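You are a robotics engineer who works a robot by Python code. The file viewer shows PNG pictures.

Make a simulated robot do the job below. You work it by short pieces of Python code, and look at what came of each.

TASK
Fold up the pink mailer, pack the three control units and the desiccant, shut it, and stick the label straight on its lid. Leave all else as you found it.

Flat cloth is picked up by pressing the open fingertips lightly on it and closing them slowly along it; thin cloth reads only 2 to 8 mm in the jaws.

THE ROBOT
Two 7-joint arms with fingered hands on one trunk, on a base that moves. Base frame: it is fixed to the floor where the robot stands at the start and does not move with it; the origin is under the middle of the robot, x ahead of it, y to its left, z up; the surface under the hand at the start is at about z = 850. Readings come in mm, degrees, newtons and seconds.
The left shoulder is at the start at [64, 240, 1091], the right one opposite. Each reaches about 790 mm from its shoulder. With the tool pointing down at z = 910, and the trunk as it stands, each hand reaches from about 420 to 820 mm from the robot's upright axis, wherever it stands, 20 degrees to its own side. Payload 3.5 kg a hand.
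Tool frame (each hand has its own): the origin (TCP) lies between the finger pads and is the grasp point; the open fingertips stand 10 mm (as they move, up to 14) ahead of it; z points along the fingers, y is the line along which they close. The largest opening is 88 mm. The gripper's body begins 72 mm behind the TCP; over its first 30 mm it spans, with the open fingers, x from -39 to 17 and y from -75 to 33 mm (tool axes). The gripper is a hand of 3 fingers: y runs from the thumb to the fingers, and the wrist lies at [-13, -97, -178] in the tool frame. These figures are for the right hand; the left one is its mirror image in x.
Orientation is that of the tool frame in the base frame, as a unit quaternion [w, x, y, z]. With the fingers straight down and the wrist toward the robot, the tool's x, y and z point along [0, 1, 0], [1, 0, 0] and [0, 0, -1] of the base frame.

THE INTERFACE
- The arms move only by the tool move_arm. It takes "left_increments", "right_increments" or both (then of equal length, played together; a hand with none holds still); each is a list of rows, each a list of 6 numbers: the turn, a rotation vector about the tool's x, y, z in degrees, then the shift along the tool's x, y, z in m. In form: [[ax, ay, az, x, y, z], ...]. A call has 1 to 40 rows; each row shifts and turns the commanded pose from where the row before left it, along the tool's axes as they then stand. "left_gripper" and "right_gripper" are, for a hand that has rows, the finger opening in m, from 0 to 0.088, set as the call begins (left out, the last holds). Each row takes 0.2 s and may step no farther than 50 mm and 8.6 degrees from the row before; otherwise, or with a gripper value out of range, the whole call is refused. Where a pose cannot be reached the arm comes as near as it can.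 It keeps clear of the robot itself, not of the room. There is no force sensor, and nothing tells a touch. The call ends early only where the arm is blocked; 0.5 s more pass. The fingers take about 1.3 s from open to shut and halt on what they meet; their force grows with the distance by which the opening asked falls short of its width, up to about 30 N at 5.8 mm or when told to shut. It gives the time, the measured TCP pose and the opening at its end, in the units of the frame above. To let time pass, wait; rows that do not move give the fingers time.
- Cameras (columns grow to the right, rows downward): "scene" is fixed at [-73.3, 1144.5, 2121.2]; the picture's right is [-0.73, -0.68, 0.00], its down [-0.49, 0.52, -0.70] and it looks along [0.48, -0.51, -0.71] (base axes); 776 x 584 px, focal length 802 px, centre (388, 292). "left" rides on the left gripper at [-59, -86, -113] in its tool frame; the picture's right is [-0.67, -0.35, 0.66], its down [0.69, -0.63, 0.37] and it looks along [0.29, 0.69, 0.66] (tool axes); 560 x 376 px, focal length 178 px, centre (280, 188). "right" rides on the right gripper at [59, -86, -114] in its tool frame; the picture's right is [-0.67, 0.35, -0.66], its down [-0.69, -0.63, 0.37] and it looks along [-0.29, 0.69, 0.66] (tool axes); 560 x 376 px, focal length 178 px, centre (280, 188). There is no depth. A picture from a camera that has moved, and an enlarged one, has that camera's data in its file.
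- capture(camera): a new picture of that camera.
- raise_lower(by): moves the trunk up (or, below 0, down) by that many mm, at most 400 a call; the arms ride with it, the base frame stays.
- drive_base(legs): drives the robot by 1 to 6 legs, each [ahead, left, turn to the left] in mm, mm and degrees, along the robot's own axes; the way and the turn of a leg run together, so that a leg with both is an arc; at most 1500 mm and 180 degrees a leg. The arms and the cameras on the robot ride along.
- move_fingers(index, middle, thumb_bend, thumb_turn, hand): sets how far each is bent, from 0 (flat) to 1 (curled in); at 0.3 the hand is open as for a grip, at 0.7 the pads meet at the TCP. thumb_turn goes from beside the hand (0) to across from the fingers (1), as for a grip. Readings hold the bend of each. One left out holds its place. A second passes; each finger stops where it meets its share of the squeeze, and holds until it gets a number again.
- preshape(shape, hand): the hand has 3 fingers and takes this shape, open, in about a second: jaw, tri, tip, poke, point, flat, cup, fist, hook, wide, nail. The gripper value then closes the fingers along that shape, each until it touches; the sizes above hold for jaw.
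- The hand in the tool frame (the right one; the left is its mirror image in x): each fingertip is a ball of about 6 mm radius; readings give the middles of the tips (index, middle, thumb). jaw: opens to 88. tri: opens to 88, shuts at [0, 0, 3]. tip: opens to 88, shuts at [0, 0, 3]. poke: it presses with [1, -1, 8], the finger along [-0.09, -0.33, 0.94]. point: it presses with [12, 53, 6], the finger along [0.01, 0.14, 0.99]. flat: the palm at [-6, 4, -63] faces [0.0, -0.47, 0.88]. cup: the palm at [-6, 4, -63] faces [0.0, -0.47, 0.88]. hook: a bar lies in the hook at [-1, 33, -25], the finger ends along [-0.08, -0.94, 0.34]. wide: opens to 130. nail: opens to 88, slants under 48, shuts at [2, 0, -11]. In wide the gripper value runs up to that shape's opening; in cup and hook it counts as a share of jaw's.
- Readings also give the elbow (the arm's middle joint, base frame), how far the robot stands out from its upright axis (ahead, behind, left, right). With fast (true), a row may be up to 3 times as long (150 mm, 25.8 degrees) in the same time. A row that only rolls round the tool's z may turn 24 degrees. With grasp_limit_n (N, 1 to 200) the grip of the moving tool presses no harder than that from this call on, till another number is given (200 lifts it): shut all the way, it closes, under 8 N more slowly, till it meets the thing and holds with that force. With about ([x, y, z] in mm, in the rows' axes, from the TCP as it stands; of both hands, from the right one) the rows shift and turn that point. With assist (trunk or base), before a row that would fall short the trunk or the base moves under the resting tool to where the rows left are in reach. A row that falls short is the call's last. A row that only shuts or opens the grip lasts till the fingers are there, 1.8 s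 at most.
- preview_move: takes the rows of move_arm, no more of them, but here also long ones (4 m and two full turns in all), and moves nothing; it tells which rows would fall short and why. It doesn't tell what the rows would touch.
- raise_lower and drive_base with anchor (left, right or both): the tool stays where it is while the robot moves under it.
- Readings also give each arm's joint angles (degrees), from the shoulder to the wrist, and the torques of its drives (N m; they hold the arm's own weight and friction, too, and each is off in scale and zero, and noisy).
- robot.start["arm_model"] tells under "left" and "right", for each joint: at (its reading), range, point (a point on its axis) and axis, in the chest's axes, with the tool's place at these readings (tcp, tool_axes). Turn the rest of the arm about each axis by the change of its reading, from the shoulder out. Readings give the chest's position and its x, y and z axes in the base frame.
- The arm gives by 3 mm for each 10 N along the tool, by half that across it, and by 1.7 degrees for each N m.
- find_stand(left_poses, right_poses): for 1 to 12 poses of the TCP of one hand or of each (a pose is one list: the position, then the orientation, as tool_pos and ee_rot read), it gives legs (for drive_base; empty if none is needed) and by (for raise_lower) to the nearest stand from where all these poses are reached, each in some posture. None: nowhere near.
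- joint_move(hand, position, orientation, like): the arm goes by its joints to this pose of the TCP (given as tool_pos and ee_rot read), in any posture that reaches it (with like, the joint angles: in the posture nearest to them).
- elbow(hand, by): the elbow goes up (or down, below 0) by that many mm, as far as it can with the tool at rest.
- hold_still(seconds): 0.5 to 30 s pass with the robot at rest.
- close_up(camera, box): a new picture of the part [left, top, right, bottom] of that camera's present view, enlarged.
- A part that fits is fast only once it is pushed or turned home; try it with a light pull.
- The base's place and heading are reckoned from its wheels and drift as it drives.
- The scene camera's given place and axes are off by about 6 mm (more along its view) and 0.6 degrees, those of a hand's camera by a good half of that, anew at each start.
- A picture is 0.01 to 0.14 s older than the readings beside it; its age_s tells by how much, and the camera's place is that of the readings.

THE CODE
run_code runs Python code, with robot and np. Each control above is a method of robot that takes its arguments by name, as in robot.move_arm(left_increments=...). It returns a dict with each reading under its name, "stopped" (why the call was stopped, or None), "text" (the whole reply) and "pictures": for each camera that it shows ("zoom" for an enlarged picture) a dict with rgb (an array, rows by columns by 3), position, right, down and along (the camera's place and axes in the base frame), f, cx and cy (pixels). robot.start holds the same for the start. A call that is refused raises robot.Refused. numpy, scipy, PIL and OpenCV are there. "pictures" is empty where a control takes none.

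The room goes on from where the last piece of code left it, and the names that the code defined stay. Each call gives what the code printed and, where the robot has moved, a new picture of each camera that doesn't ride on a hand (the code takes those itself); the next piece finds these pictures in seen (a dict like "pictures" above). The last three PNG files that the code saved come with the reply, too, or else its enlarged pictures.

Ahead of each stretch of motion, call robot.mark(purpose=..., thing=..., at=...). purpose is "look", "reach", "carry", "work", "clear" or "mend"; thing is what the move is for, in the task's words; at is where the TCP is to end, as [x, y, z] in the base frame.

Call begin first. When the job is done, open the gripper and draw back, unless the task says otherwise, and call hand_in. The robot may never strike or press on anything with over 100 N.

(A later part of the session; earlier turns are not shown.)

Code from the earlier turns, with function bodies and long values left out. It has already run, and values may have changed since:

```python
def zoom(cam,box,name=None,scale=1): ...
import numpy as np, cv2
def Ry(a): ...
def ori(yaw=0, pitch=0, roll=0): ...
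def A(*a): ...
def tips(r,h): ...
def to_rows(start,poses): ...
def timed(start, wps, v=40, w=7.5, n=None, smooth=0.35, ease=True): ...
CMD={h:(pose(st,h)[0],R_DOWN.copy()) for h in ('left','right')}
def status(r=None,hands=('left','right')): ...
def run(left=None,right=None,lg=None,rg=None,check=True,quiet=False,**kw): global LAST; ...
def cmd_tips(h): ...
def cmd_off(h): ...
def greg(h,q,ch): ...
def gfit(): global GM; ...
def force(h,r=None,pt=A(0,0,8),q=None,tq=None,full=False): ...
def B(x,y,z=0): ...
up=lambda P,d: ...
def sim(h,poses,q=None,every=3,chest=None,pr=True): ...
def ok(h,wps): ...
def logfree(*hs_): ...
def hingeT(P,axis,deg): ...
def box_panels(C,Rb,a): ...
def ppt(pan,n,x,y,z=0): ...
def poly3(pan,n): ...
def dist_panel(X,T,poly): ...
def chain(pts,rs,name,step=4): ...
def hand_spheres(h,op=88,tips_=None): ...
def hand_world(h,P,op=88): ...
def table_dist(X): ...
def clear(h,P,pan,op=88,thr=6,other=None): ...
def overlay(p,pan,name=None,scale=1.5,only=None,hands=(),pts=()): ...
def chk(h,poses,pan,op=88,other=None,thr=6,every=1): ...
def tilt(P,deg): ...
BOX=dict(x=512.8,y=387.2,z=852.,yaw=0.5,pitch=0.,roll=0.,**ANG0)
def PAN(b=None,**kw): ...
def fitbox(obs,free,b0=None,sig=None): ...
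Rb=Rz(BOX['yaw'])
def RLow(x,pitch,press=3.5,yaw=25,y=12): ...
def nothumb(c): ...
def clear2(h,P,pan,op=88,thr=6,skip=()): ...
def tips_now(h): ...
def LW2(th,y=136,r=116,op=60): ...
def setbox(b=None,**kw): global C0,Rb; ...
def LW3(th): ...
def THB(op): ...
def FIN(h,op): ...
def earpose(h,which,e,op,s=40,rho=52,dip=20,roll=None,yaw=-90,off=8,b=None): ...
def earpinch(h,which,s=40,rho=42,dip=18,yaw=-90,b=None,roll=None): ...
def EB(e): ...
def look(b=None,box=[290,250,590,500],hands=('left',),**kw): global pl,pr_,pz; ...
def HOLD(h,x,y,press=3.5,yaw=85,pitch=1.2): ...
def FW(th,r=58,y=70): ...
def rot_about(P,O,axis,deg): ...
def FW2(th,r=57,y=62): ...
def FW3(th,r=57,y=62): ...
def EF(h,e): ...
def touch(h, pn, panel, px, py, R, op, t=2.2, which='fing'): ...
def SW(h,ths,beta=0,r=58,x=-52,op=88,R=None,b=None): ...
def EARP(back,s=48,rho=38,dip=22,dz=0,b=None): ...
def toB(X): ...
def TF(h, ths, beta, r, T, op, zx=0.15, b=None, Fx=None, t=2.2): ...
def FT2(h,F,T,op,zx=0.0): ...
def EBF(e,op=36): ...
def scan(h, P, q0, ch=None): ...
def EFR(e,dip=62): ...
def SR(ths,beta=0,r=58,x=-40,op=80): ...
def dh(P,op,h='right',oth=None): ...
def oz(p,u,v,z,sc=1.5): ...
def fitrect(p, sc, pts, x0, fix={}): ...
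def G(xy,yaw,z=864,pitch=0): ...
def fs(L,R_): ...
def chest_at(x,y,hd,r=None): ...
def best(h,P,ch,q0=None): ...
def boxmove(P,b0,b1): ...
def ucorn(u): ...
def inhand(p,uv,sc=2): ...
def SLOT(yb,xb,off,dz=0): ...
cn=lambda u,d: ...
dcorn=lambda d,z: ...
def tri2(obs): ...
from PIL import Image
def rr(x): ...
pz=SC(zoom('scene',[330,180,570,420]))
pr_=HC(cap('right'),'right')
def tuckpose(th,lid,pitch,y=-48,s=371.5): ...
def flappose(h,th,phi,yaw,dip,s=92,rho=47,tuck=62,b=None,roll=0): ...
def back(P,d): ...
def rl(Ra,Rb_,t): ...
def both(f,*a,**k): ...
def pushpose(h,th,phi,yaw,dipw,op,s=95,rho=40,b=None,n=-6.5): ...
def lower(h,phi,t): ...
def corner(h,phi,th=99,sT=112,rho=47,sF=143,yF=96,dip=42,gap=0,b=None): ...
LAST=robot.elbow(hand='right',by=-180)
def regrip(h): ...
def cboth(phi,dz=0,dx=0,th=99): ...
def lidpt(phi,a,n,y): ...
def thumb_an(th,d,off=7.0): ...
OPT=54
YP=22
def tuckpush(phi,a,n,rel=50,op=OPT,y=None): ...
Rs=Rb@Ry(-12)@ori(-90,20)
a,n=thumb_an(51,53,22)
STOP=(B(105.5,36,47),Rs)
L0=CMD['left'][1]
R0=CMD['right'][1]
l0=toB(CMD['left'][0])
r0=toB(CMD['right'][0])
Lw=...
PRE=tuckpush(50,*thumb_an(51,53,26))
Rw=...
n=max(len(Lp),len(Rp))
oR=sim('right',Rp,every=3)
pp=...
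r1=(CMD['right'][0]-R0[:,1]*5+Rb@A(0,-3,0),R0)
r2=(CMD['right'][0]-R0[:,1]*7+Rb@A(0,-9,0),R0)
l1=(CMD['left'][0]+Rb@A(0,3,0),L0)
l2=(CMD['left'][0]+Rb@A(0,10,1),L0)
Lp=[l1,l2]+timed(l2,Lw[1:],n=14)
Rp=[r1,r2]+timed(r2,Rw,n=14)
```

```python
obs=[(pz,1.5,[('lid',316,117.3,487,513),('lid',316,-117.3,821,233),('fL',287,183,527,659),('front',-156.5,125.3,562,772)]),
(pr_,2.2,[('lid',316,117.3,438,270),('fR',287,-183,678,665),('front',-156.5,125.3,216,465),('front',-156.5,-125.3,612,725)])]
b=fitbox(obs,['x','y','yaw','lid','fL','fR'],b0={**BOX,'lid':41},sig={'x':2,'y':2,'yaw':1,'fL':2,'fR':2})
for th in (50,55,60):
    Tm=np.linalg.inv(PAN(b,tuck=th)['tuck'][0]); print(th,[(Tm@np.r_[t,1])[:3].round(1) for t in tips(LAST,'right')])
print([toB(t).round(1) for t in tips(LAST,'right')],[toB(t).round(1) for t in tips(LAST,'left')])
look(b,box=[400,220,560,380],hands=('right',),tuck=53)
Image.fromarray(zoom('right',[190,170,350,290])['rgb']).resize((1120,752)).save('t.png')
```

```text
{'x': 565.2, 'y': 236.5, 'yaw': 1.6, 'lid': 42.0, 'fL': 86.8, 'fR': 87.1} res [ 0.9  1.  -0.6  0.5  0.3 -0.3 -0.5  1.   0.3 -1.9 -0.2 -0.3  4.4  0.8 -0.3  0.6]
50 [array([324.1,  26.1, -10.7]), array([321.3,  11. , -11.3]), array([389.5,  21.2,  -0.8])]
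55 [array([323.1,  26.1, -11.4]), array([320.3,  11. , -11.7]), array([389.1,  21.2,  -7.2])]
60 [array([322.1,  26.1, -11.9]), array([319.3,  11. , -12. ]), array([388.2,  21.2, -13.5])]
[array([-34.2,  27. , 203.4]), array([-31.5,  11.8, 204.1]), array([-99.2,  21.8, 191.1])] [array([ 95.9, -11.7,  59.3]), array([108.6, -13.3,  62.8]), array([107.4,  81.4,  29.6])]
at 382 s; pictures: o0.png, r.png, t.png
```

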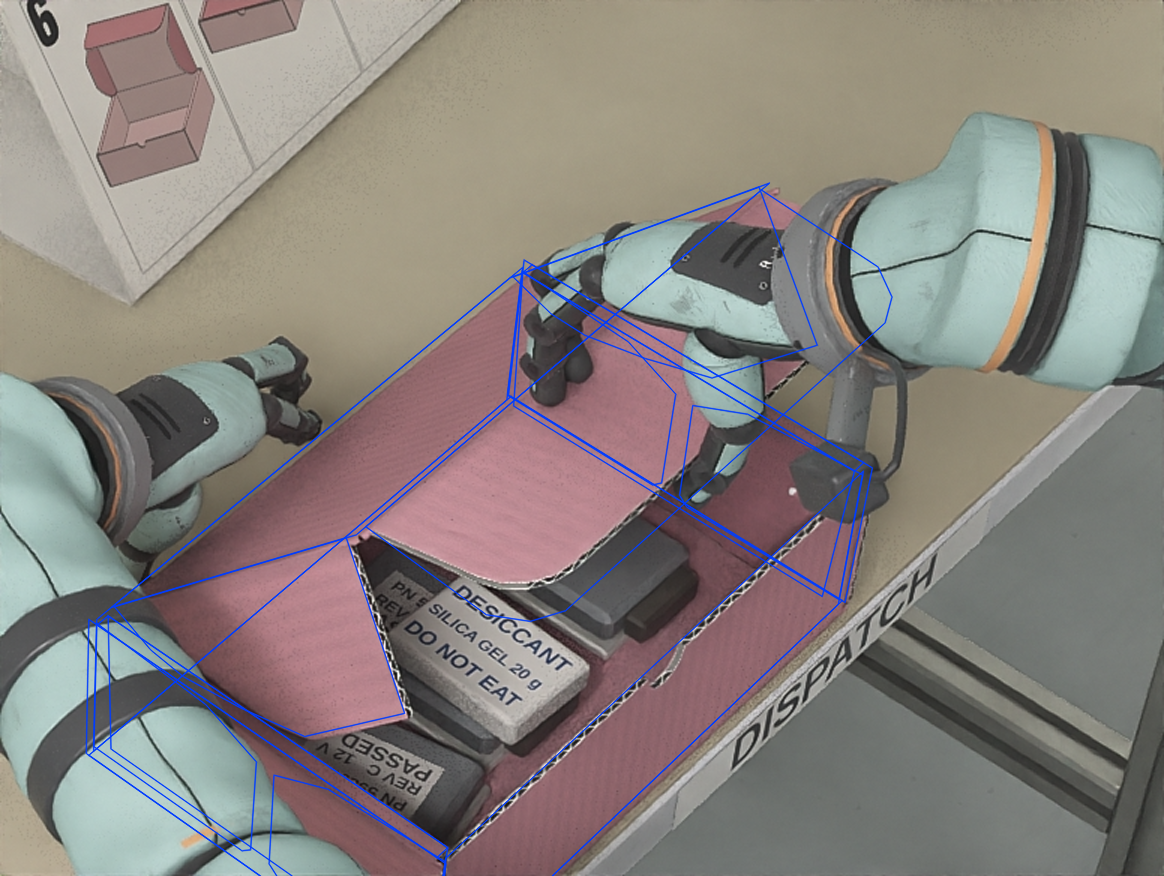

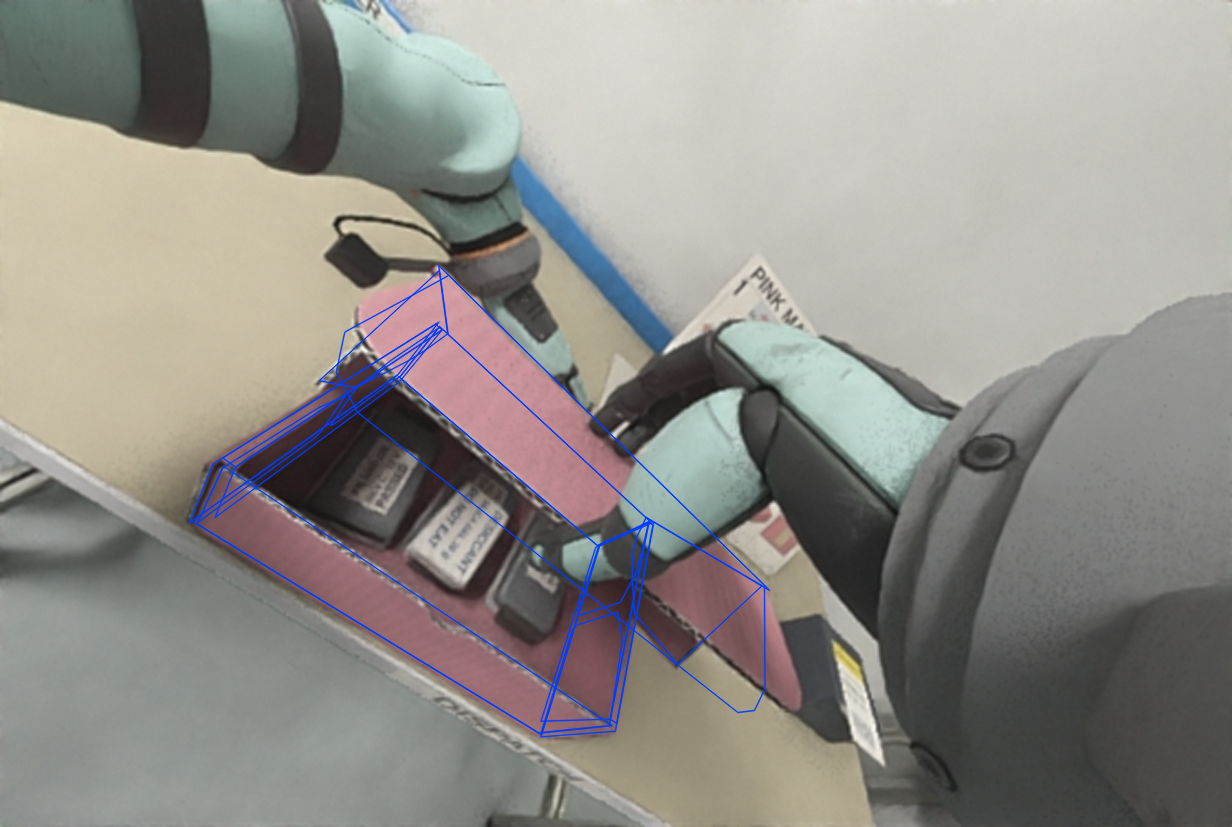

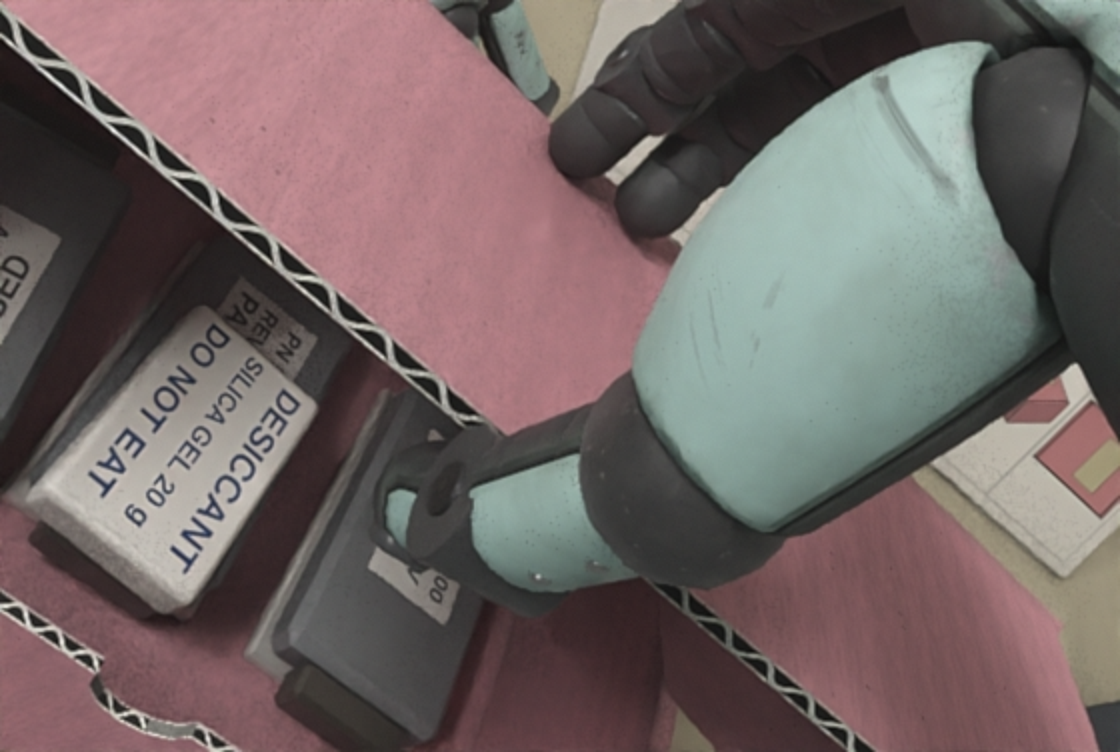

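```python
setbox(b,tuck=43,fL=88,fR=88)
fiR=A(5,OPT/2+5.5,3.2); ftR=A(0,-OPT/2-7.5,3)
def ipose(x,z,pitch): R=Rb@ori(0,pitch); return (B(x,YP+5,z)-R@fiR,R)
def tpose(phi,th,d,pitch,off=7.0,y=None): R=Rb@ori(0,pitch); return (lidpt(phi,*thumb_an(th,d,off),YP if y is None else y)-R@ftR,R)
print(toB(CMD['right'][0]+CMD['right'][1]@fiR).round(1))
Ra=[ipose(-36,198,4),ipose(-38,194,-3),ipose(-37,193,-7),tpose(45,44,61,-6,12),tpose(45,45,54,-4,8)]
Rb_=[(46,56,52,0),(47,68,50,4),(48,80,47.5,7),(50,91,45.5,10),(52,101,44,12),(54,109,43,14)]
Rc=[tpose(*r) for r in Rb_]
for P in Ra: print(toB(P[0]+P[1]@fiR).round(),toB(P[0]+P[1]@ftR).round(),clear2('right',P,PAN(BOX,lid=45,tuck=44),OPT,8))
for P,r in zip(Rc,Rb_): print(toB(P[0]+P[1]@fiR).round(),toB(P[0]+P[1]@ftR).round(),clear2('right',P,PAN(BOX,lid=r[0],tuck=r[1]),OPT,12))
print(robot.preview_move(right_increments=to_rows(CMD['right'],Ra+Rc))['text'])
o=sim('right',Ra+Rc,every=1)
```

```text
[-31.9  26.2 203.5]
[-36.  27. 198.] [-103.   22.  194.] ['lid:idx2 5', 'lid:mid2 4', 'tuck:idx2 3', 'tuck:mid2 3', 'tuck:thb2 -1']
[-38.  27. 194.] [-105.   22.  198.] ['lid:idx2 3', 'lid:mid2 2', 'tuck:idx2 -1', 'tuck:mid2 -1', 'tuck:thb2 3']
[-37.  27. 193.] [-103.   22.  201.] ['lid:idx2 1', 'lid:mid2 1', 'tuck:idx2 -2', 'tuck:mid2 -2', 'tuck:thb2 7']
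[-25.  27. 193.] [-92.  22. 201.] ['lid:idx2 1', 'lid:mid2 2', 'tuck:idx2 2', 'tuck:mid2 2', 'tuck:thb2 6']
[-18.  27. 191.] [-85.  22. 196.] ['lid:idx2 4', 'lid:mid2 5', 'tuck:idx2 7', 'tuck:mid2 7', 'tuck:thb2 1']
[-18.  27. 181.] [-85.  22. 182.] ['lid:idx2 0', 'lid:mid2 1', 'tuck:idx2 9', 'tuck:mid2 10', 'tuck:thb2 1']
[-16.  27. 173.] [-83.  22. 169.] ['lid:idx2 -2', 'lid:mid2 -1', 'tuck:idx2 12', 'tuck:thb2 0']
[-12.  27. 166.] [-79.  22. 158.] ['lid:idx2 -2', 'lid:mid2 -2', 'tuck:thb2 0']
[ -9.  27. 158.] [-75.  22. 146.] ['lid:idx2 -1', 'lid:mid2 -1', 'tuck:thb2 -0']
[ -5.  27. 151.] [-70.  22. 137.] ['lid:idx2 -0', 'lid:mid2 0', 'tuck:thb2 -1']
[ -2.  27. 145.] [-67.  22. 129.] ['lid:idx2 1', 'lid:mid2 2', 'tuck:thb2 -1']
every row is in reach
right fingertips at the last pose, as now bent (base frame): [[558.0, 262.0, 996.0], [559.0, 248.0, 997.0], [501.0, 255.0, 983.0]]
0 [  66.   15.  -46.  113.   91. -157.  137.] elb [ 382.   -7. 1076.] 
1 [  72.   19.  -48.  109.   99. -150.  137.] elb [ 395.  -17. 1108.] 
2 [  75.   21.  -50.  106.  102. -144.  134.] elb [ 402.  -23. 1129.] 
3 [  77.   22.  -51.  105.   99. -139.  130.] elb [ 403.  -25. 1137.] 
4 [  78.   24.  -54.  105.   95. -134.  128.] elb [ 404.  -29. 1141.] 
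5 [  77.   25.  -58.  108.   88. -130.  128.] elb [ 403.  -36. 1141.] 
6 [  77.   26.  -61.  110.   82. -127.  129.] elb [ 402.  -40. 1138.] 
7 [  76.   26.  -64.  110.   77. -125.  129.] elb [ 401.  -42. 1134.] 
8 [  75.   26.  -66.  111.   71. -123.  129.] elb [ 399.  -44. 1127.] 
9 [  74.   26.  -67.  111.   67. -122.  128.] elb [ 397.  -44. 1120.] 
10 [  73.   25.  -68.  111.   63. -121.  128.] elb [ 394.  -45. 1112.]
at 384 s; pictures: scene
```

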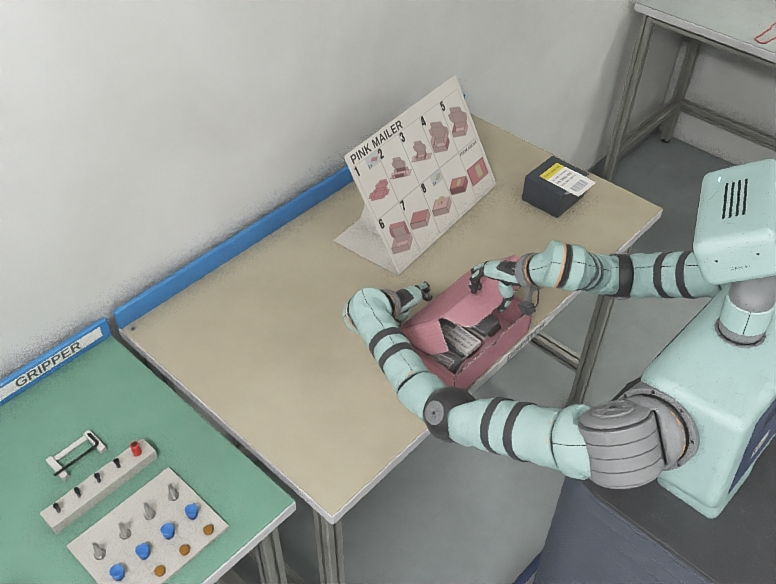

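```python
robot.mark(purpose='work',thing="mailer's tuck flap",at=[float(v) for v in Rc[-1][0]])
run(right=Ra+Rc[:1])
print(force('left'),force('right'),LAST['right_fingertips'],LAST['left_fingertips'])
print([toB(t).round(1) for t in tips(LAST,'right')])
look(BOX,box=[400,220,560,380],hands=('right',),lid=46,tuck=54)
```

```text
t 385.5 rows 6
left pos [668.4 273.1 900.8] err [-1.6 -1.   1.8] rot [-0.3  0.1 -0.2] open 81.4 q [ 60.  18. -25.  43. 115. -79. -66.] elb [ 372.  502. 1059.]
right pos [ 508.9  257.5 1043.7] err [-4.9  0.4  7.1] rot [-0.1 -0.7 -0.1] open 53.6 q [  67.   16.  -46.  109.   89. -149.  130.] elb [ 386.  -11. 1083.]
[12.   0.1  0.5] [-19.5  -2.4  22.2] [[4.8, 27.6, 2.4], [-8.7, 26.0, 1.1], [-0.3, -40.2, 2.5]] [[-3.1, 47.7, 3.2], [8.6, 50.1, 3.2], [2.4, -49.8, 1.3]]
[array([-28.1,  27.2, 189.6]), array([-29.7,  13.7, 190.9]), array([-95.9,  22.3, 188.7])]
at 386 s; pictures: scene, o0.png, r.png
```

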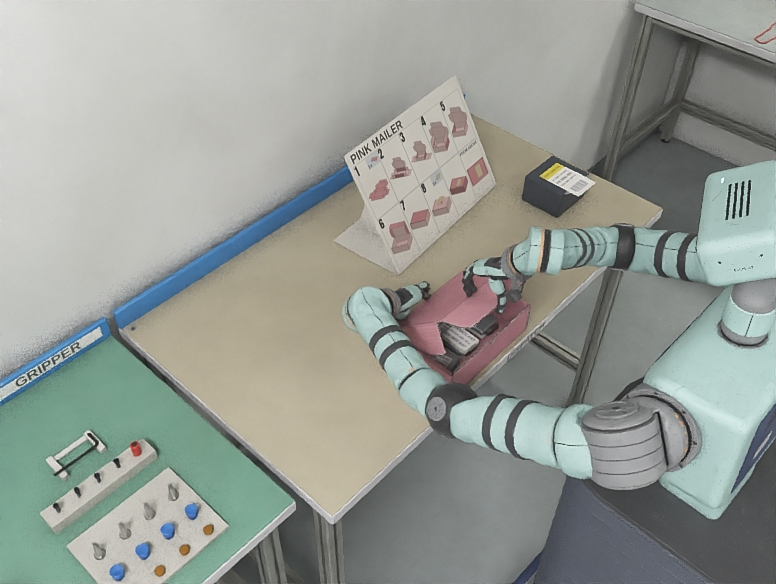

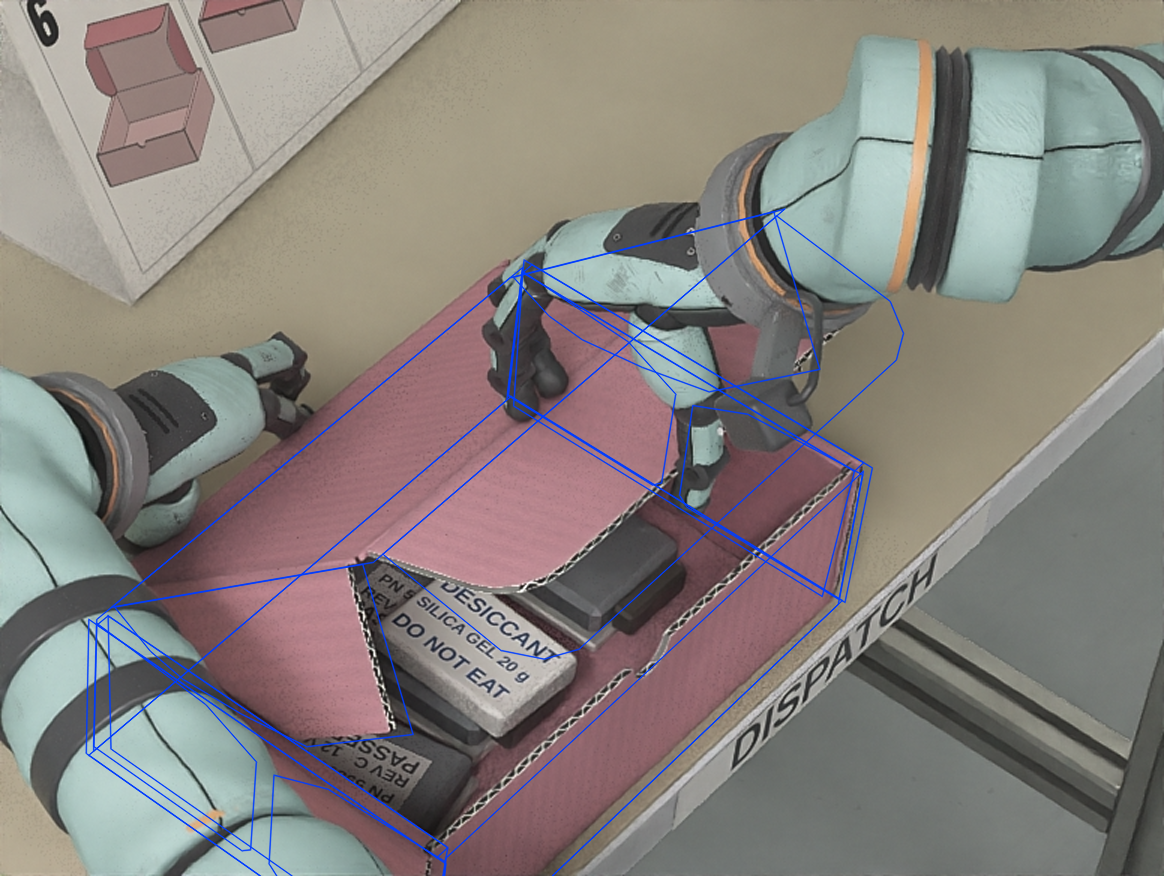

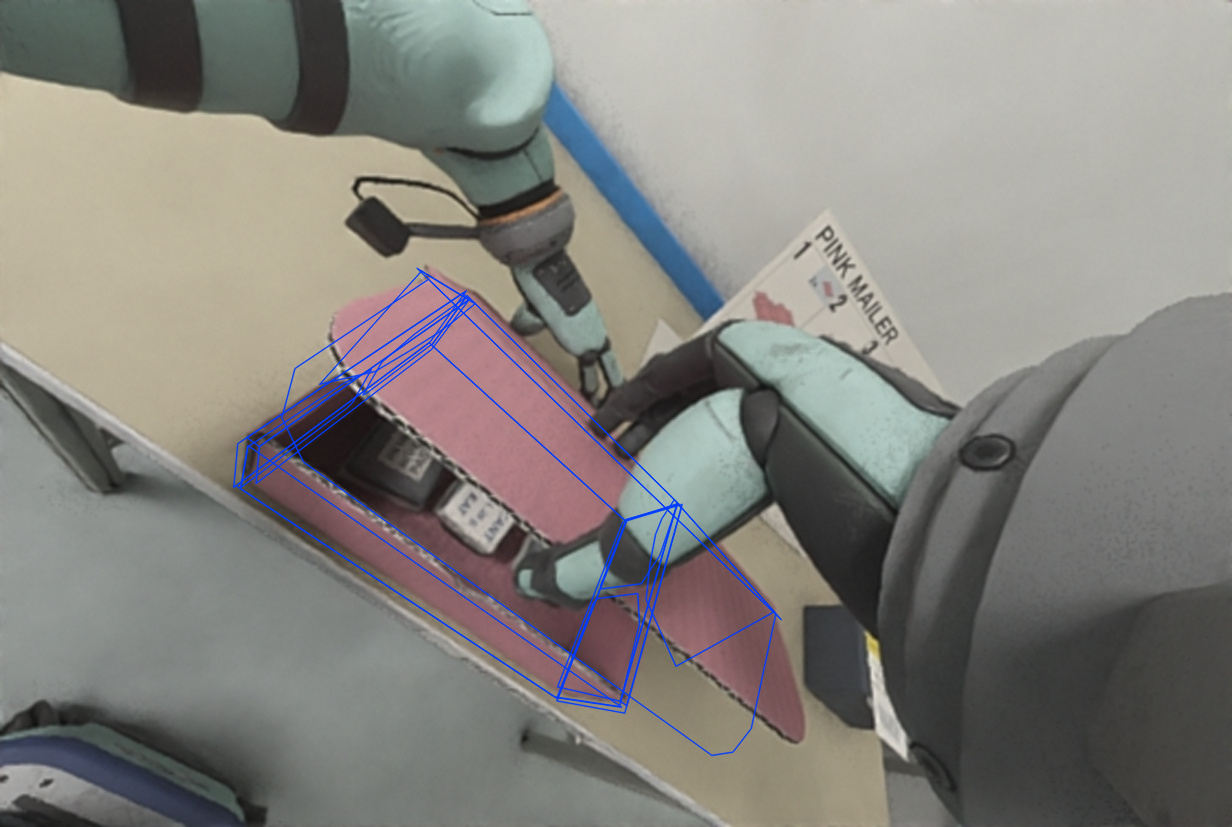

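```python
obs=[(pz,1.5,[('lid',316,117.3,360,556),('fL',287,183,395,727),('front',-156.5,125.3,430,848),('front',-156.5,-125.3,852,462),('back',156.5,-125.3,505,260)]),
(pr_,2.2,[('lid',316,117.3,425,265),('front',-156.5,125.3,258,432),('front',-156.5,-125.3,624,700)])]
b=fitbox(obs,['x','y','yaw','lid','back'],b0={**BOX,'lid':46},sig={'back':3})
for th in (30,35,40):
    Tm=np.linalg.inv(PAN(b,tuck=th)['tuck'][0]); print(th,[(Tm@np.r_[t,1])[:3].round(1) for t in tips(LAST,'right')])
look(b,box=[400,220,560,380],hands=('right',),tuck=35)
```

```text
{'x': 570.6, 'y': 237.1, 'yaw': 1.3, 'lid': 48.6, 'back': 88.5} res [-0.8  0.6 -0.   0.6  0.5  0.9 -0.2  1.5  1.3 -0.3  0.4 -0.2  0.9  2.3 -0.4 -1.8]
30 [array([317.8,  26.7,  -6. ]), array([319.7,  13.2,  -6.9]), array([383.7,  21.5,  10.1])]
35 [array([317.3,  26.7,  -6.2]), array([319. ,  13.2,  -7.2]), array([384.3,  21.5,   4.1])]
40 [array([316.8,  26.7,  -6.2]), array([318.4,  13.2,  -7.5]), array([384.4,  21.5,  -1.8])]
at 386 s; pictures: o0.png, r.png
```

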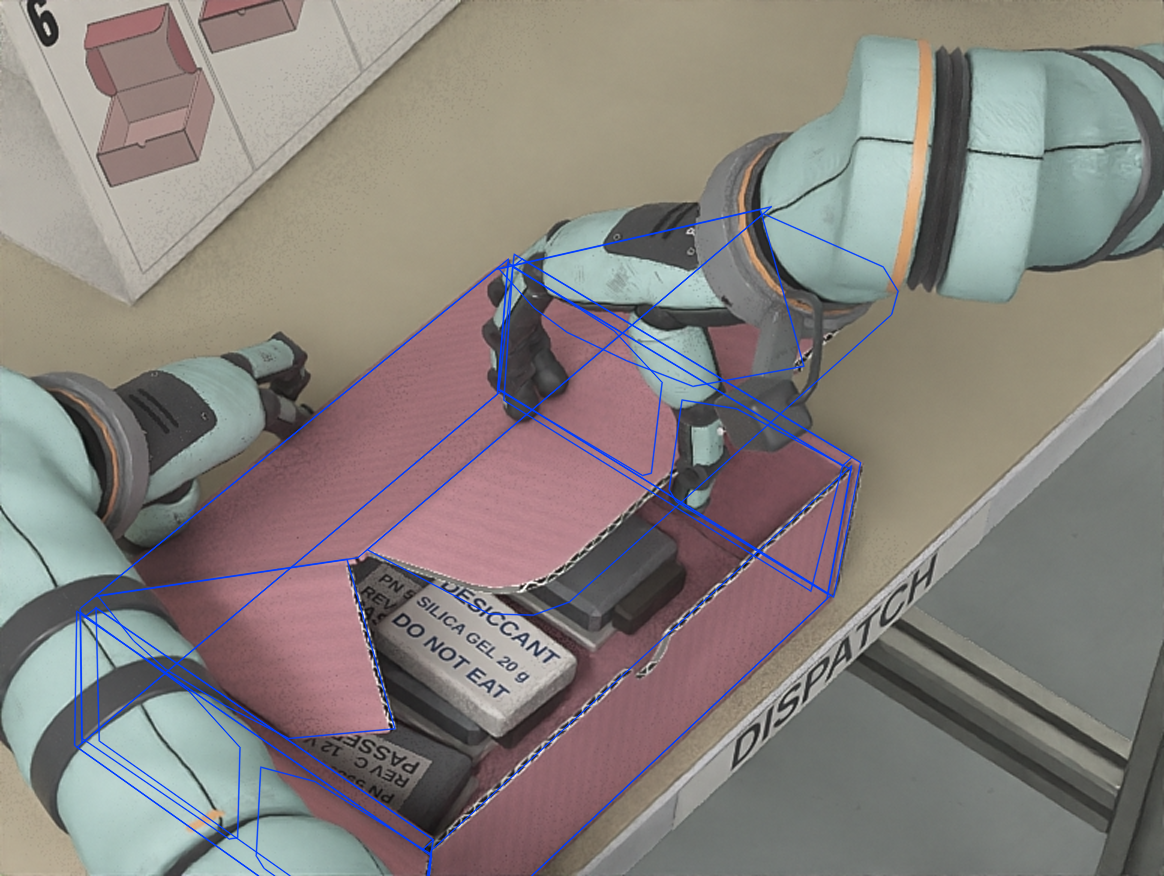

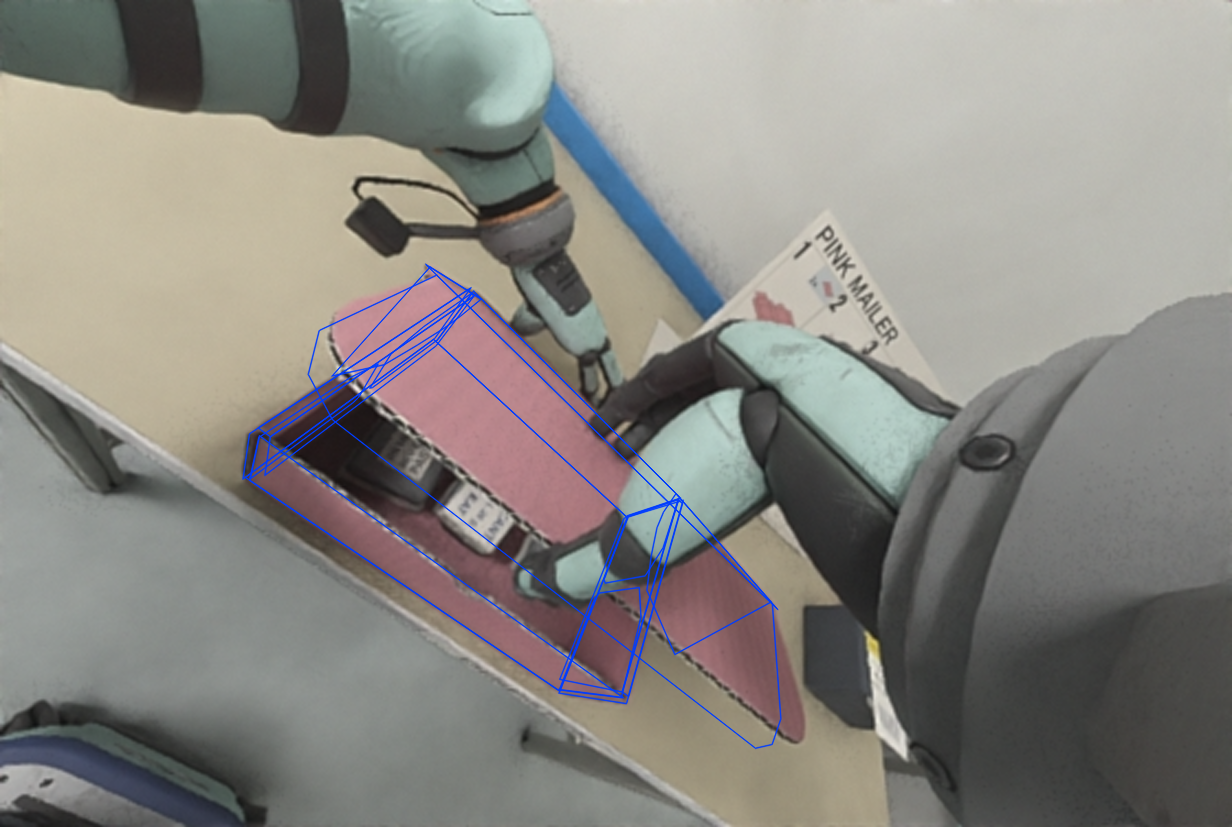

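```python
setbox(b,tuck=45,back=89.5,lid=47.3)
print(toB(CMD['right'][0]+CMD['right'][1]@fiR).round(1))
Rp=[ipose(-34,187,0),ipose(-47,190,0),ipose(-54,190,-4),ipose(-54,190,-11)]
robot.mark(purpose='mend',thing="mailer's tuck flap",at=[float(v) for v in Rp[-1][0]])
run(right=Rp)
print(force('left'),force('right'),LAST['right_fingertips'],LAST['left_fingertips'])
print([toB(t).round(1) for t in tips(LAST,'right')])
look(BOX,box=[400,220,560,380],hands=('right',),lid=46,tuck=48)
```

```text
[-23.8  26.5 181.4]
t 387.6 rows 4
left pos [669.5 273.7 899.9] err [-0.5 -0.4  0.9] rot [ 0.1 -0.2 -0.2] open 80.1 q [ 59.  19. -26.  46. 114. -78. -65.] elb [ 370.  505. 1056.]
right pos [ 484.5  256.  1050.3] err [-0.3 -1.1 -1. ] rot [-0.1 -0.2 -0. ] open 53.4 q [  79.   24.  -53.  108.  108. -140.  137.] elb [ 407.  -31. 1150.]
[-0.   0.3  0.8] [-1.   0.2  1.8] [[4.9, 34.3, 3.3], [-8.9, 33.3, 3.0], [0.1, -32.9, 2.3]] [[-5.3, 50.1, 2.2], [8.6, 50.1, 3.2], [0.3, -49.5, 0.9]]
[array([-52.5,  25.8, 188.6]), array([-53.5,  12. , 189.1]), array([-118.3,   21.1,  202.2])]
at 388 s; pictures: scene, o0.png, r.png
```

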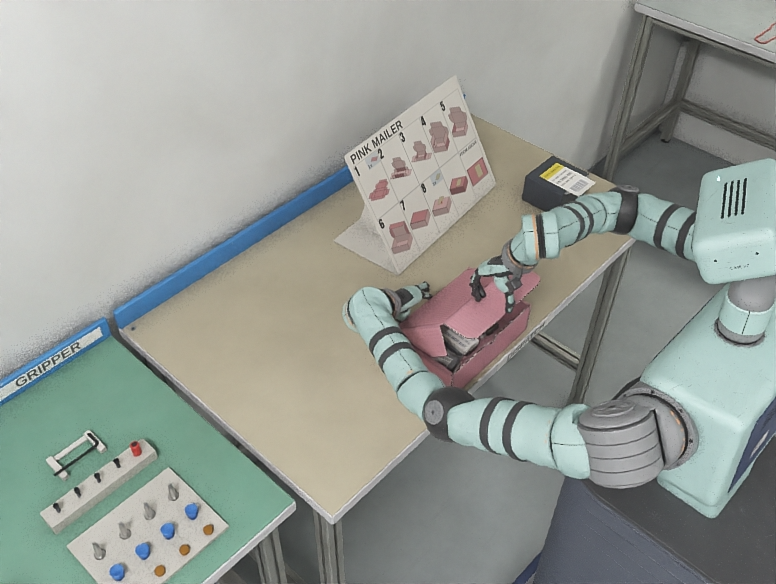

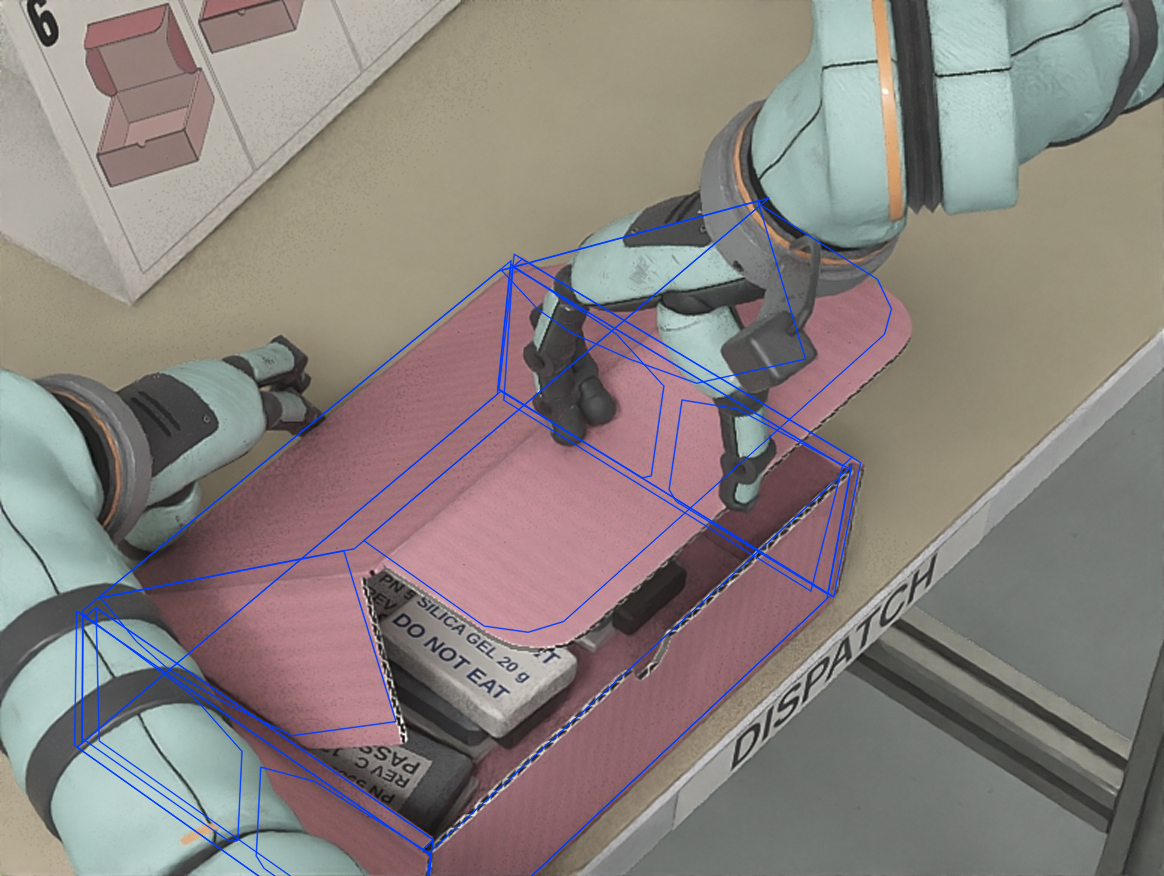

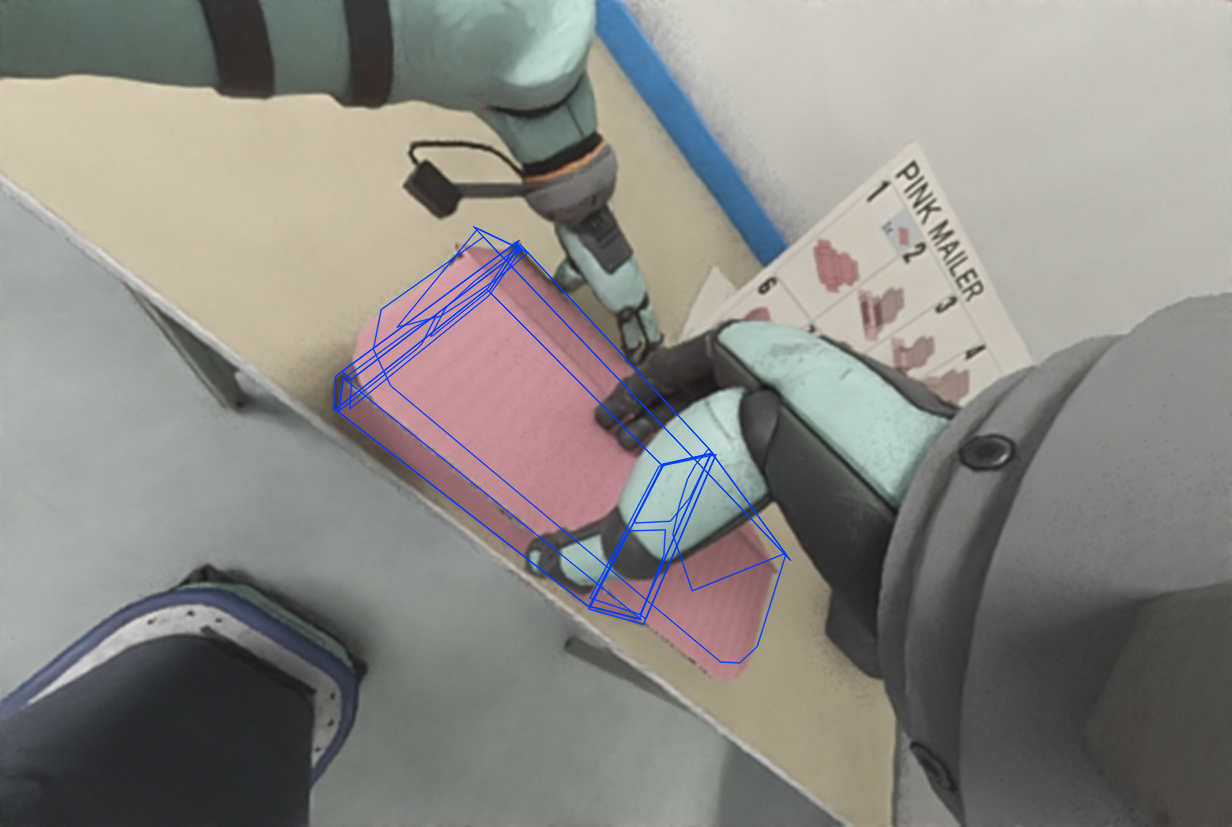

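```python
obs=[(pz,1.5,[('lid',316,117.3,366,574),('fL',287,183,405,740),('front',-156.5,125.3,430,848),('front',-156.5,-125.3,852,462)]),
(pr_,2.2,[('lid',316,117.3,459,246),('lid',316,-117.3,776,571),('front',-156.5,125.3,342,376)])]
b=fitbox(obs,['x','y','yaw','lid'],b0={**BOX,'lid':50},sig={'x':2,'y':2,'yaw':1})
for th in (38,42,46):
    Tm=np.linalg.inv(PAN(b,tuck=th)['tuck'][0]); print(th,[(Tm@np.r_[t,1])[:3].round(1) for t in tips(LAST,'right')])
look(b,box=[400,220,560,380],hands=('right',),tuck=42)
```

```text
{'x': 570.8, 'y': 236.8, 'yaw': 1.2, 'lid': 49.7} res [ 0.8 -0.2 -2.   0.5  0.2  0.5 -0.   1.4 -0.2 -0.3  0.  -0.3  1.5  1. ]
38 [array([330.9,  26. ,  -8.9]), array([331.8,  12.2,  -9.3]), array([397.3,  21.1, -19.2])]
42 [array([330.3,  26. ,  -9.9]), array([331.1,  12.2, -10.4]), array([395.8,  21.1, -24.8])]
46 [array([329.5,  26. , -10.8]), array([330.4,  12.2, -11.4]), array([393.8,  21.1, -30.3])]
at 391 s; pictures: o0.png, r.png
```

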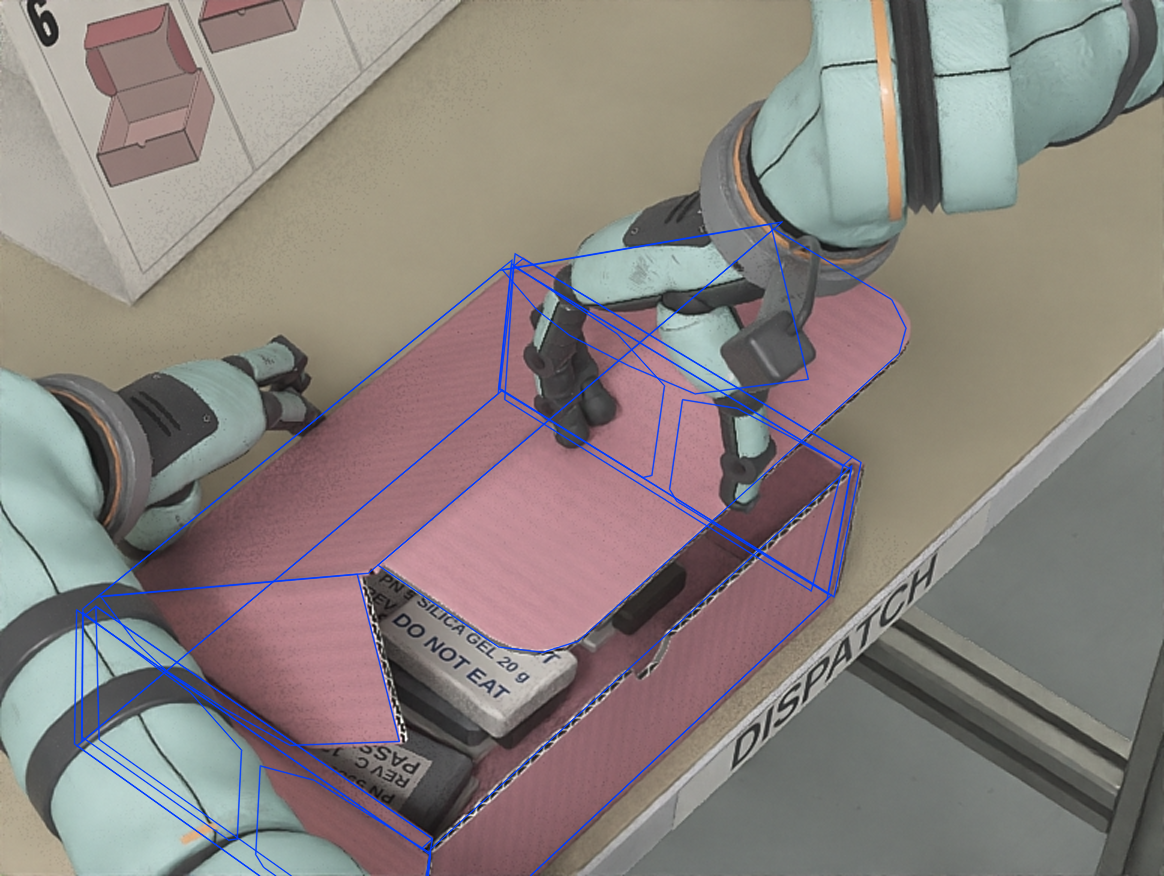

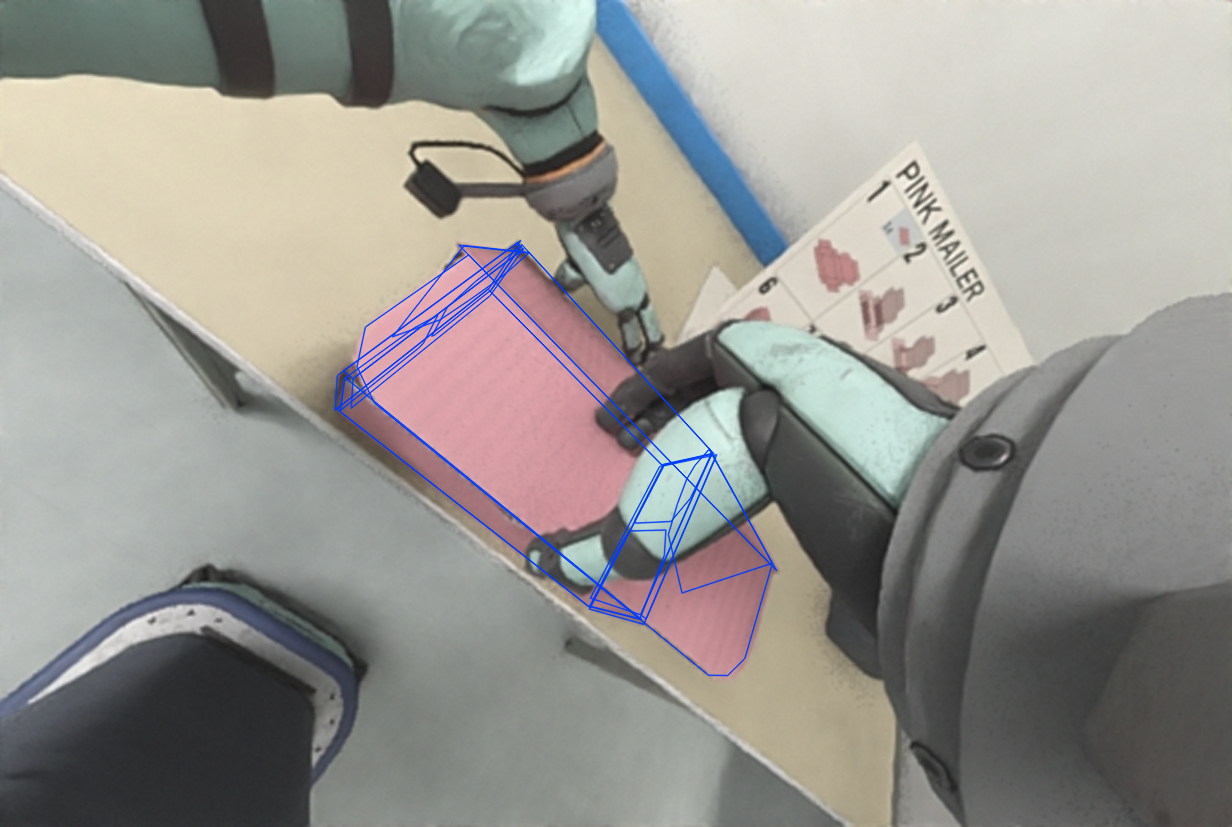

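```python
setbox(b,tuck=42)
def tp(x,z,pitch): R=Rb@ori(0,pitch); return (B(x,YP,z)-R@ftR,R)
Rp=[tp(-108,203.5,-11),tp(-93,200,-10),tpose(47.5,44,55,-8,8),tpose(48,56,53,-3),tpose(49,68,51,2)]
for P in Rp: print(toB(P[0]+P[1]@fiR).round(),toB(P[0]+P[1]@ftR).round())
robot.mark(purpose='work',thing="mailer's tuck flap",at=[float(v) for v in tpose(55,110,44,14)[0]])
run(right=Rp)
print(force('left'),force('right'),LAST['right_fingertips'])
Tm=np.linalg.inv(PAN(BOX,lid=49.5,tuck=66)['tuck'][0]); print([(Tm@np.r_[t,1])[:3].round(1) for t in tips(LAST,'right')])
look(BOX,box=[400,220,560,380],hands=('right',),lid=49.5,tuck=66)
```

```text
[-42.  27. 191.] [-108.   22.  204.]
[-27.  27. 188.] [-93.  22. 200.]
[-25.  27. 180.] [-91.  22. 189.]
[-23.  27. 172.] [-90.  22. 175.]
[-20.  27. 165.] [-87.  22. 163.]
t 392.8 rows 5
left pos [669.7 273.7 899.8] err [-0.3 -0.4  0.8] rot [-0.  -0.  -0.2] open 80.5 q [ 59.  19. -26.  46. 114. -78. -65.] elb [ 370.  506. 1051.]
right pos [ 516.9  257.1 1018.2] err [-0.5 -0.5 -0.5] rot [-0.3 -0.1 -0. ] open 54.1 q [  70.   21.  -54.  109.   82. -136.  128.] elb [ 391.  -28. 1100.]
[ 2.3 -1.1 -0.8] [-1.3 -0.5  0.1] [[4.8, 34.5, 3.4], [-8.9, 33.3, 3.0], [-0.4, -34.3, 1.2]]
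[array([305.1,  26.3,  22.1]), array([306.1,  12.6,  21.1]), array([367.7,  21.1,  -6.8])]
at 394 s; pictures: scene, o0.png, r.png
```

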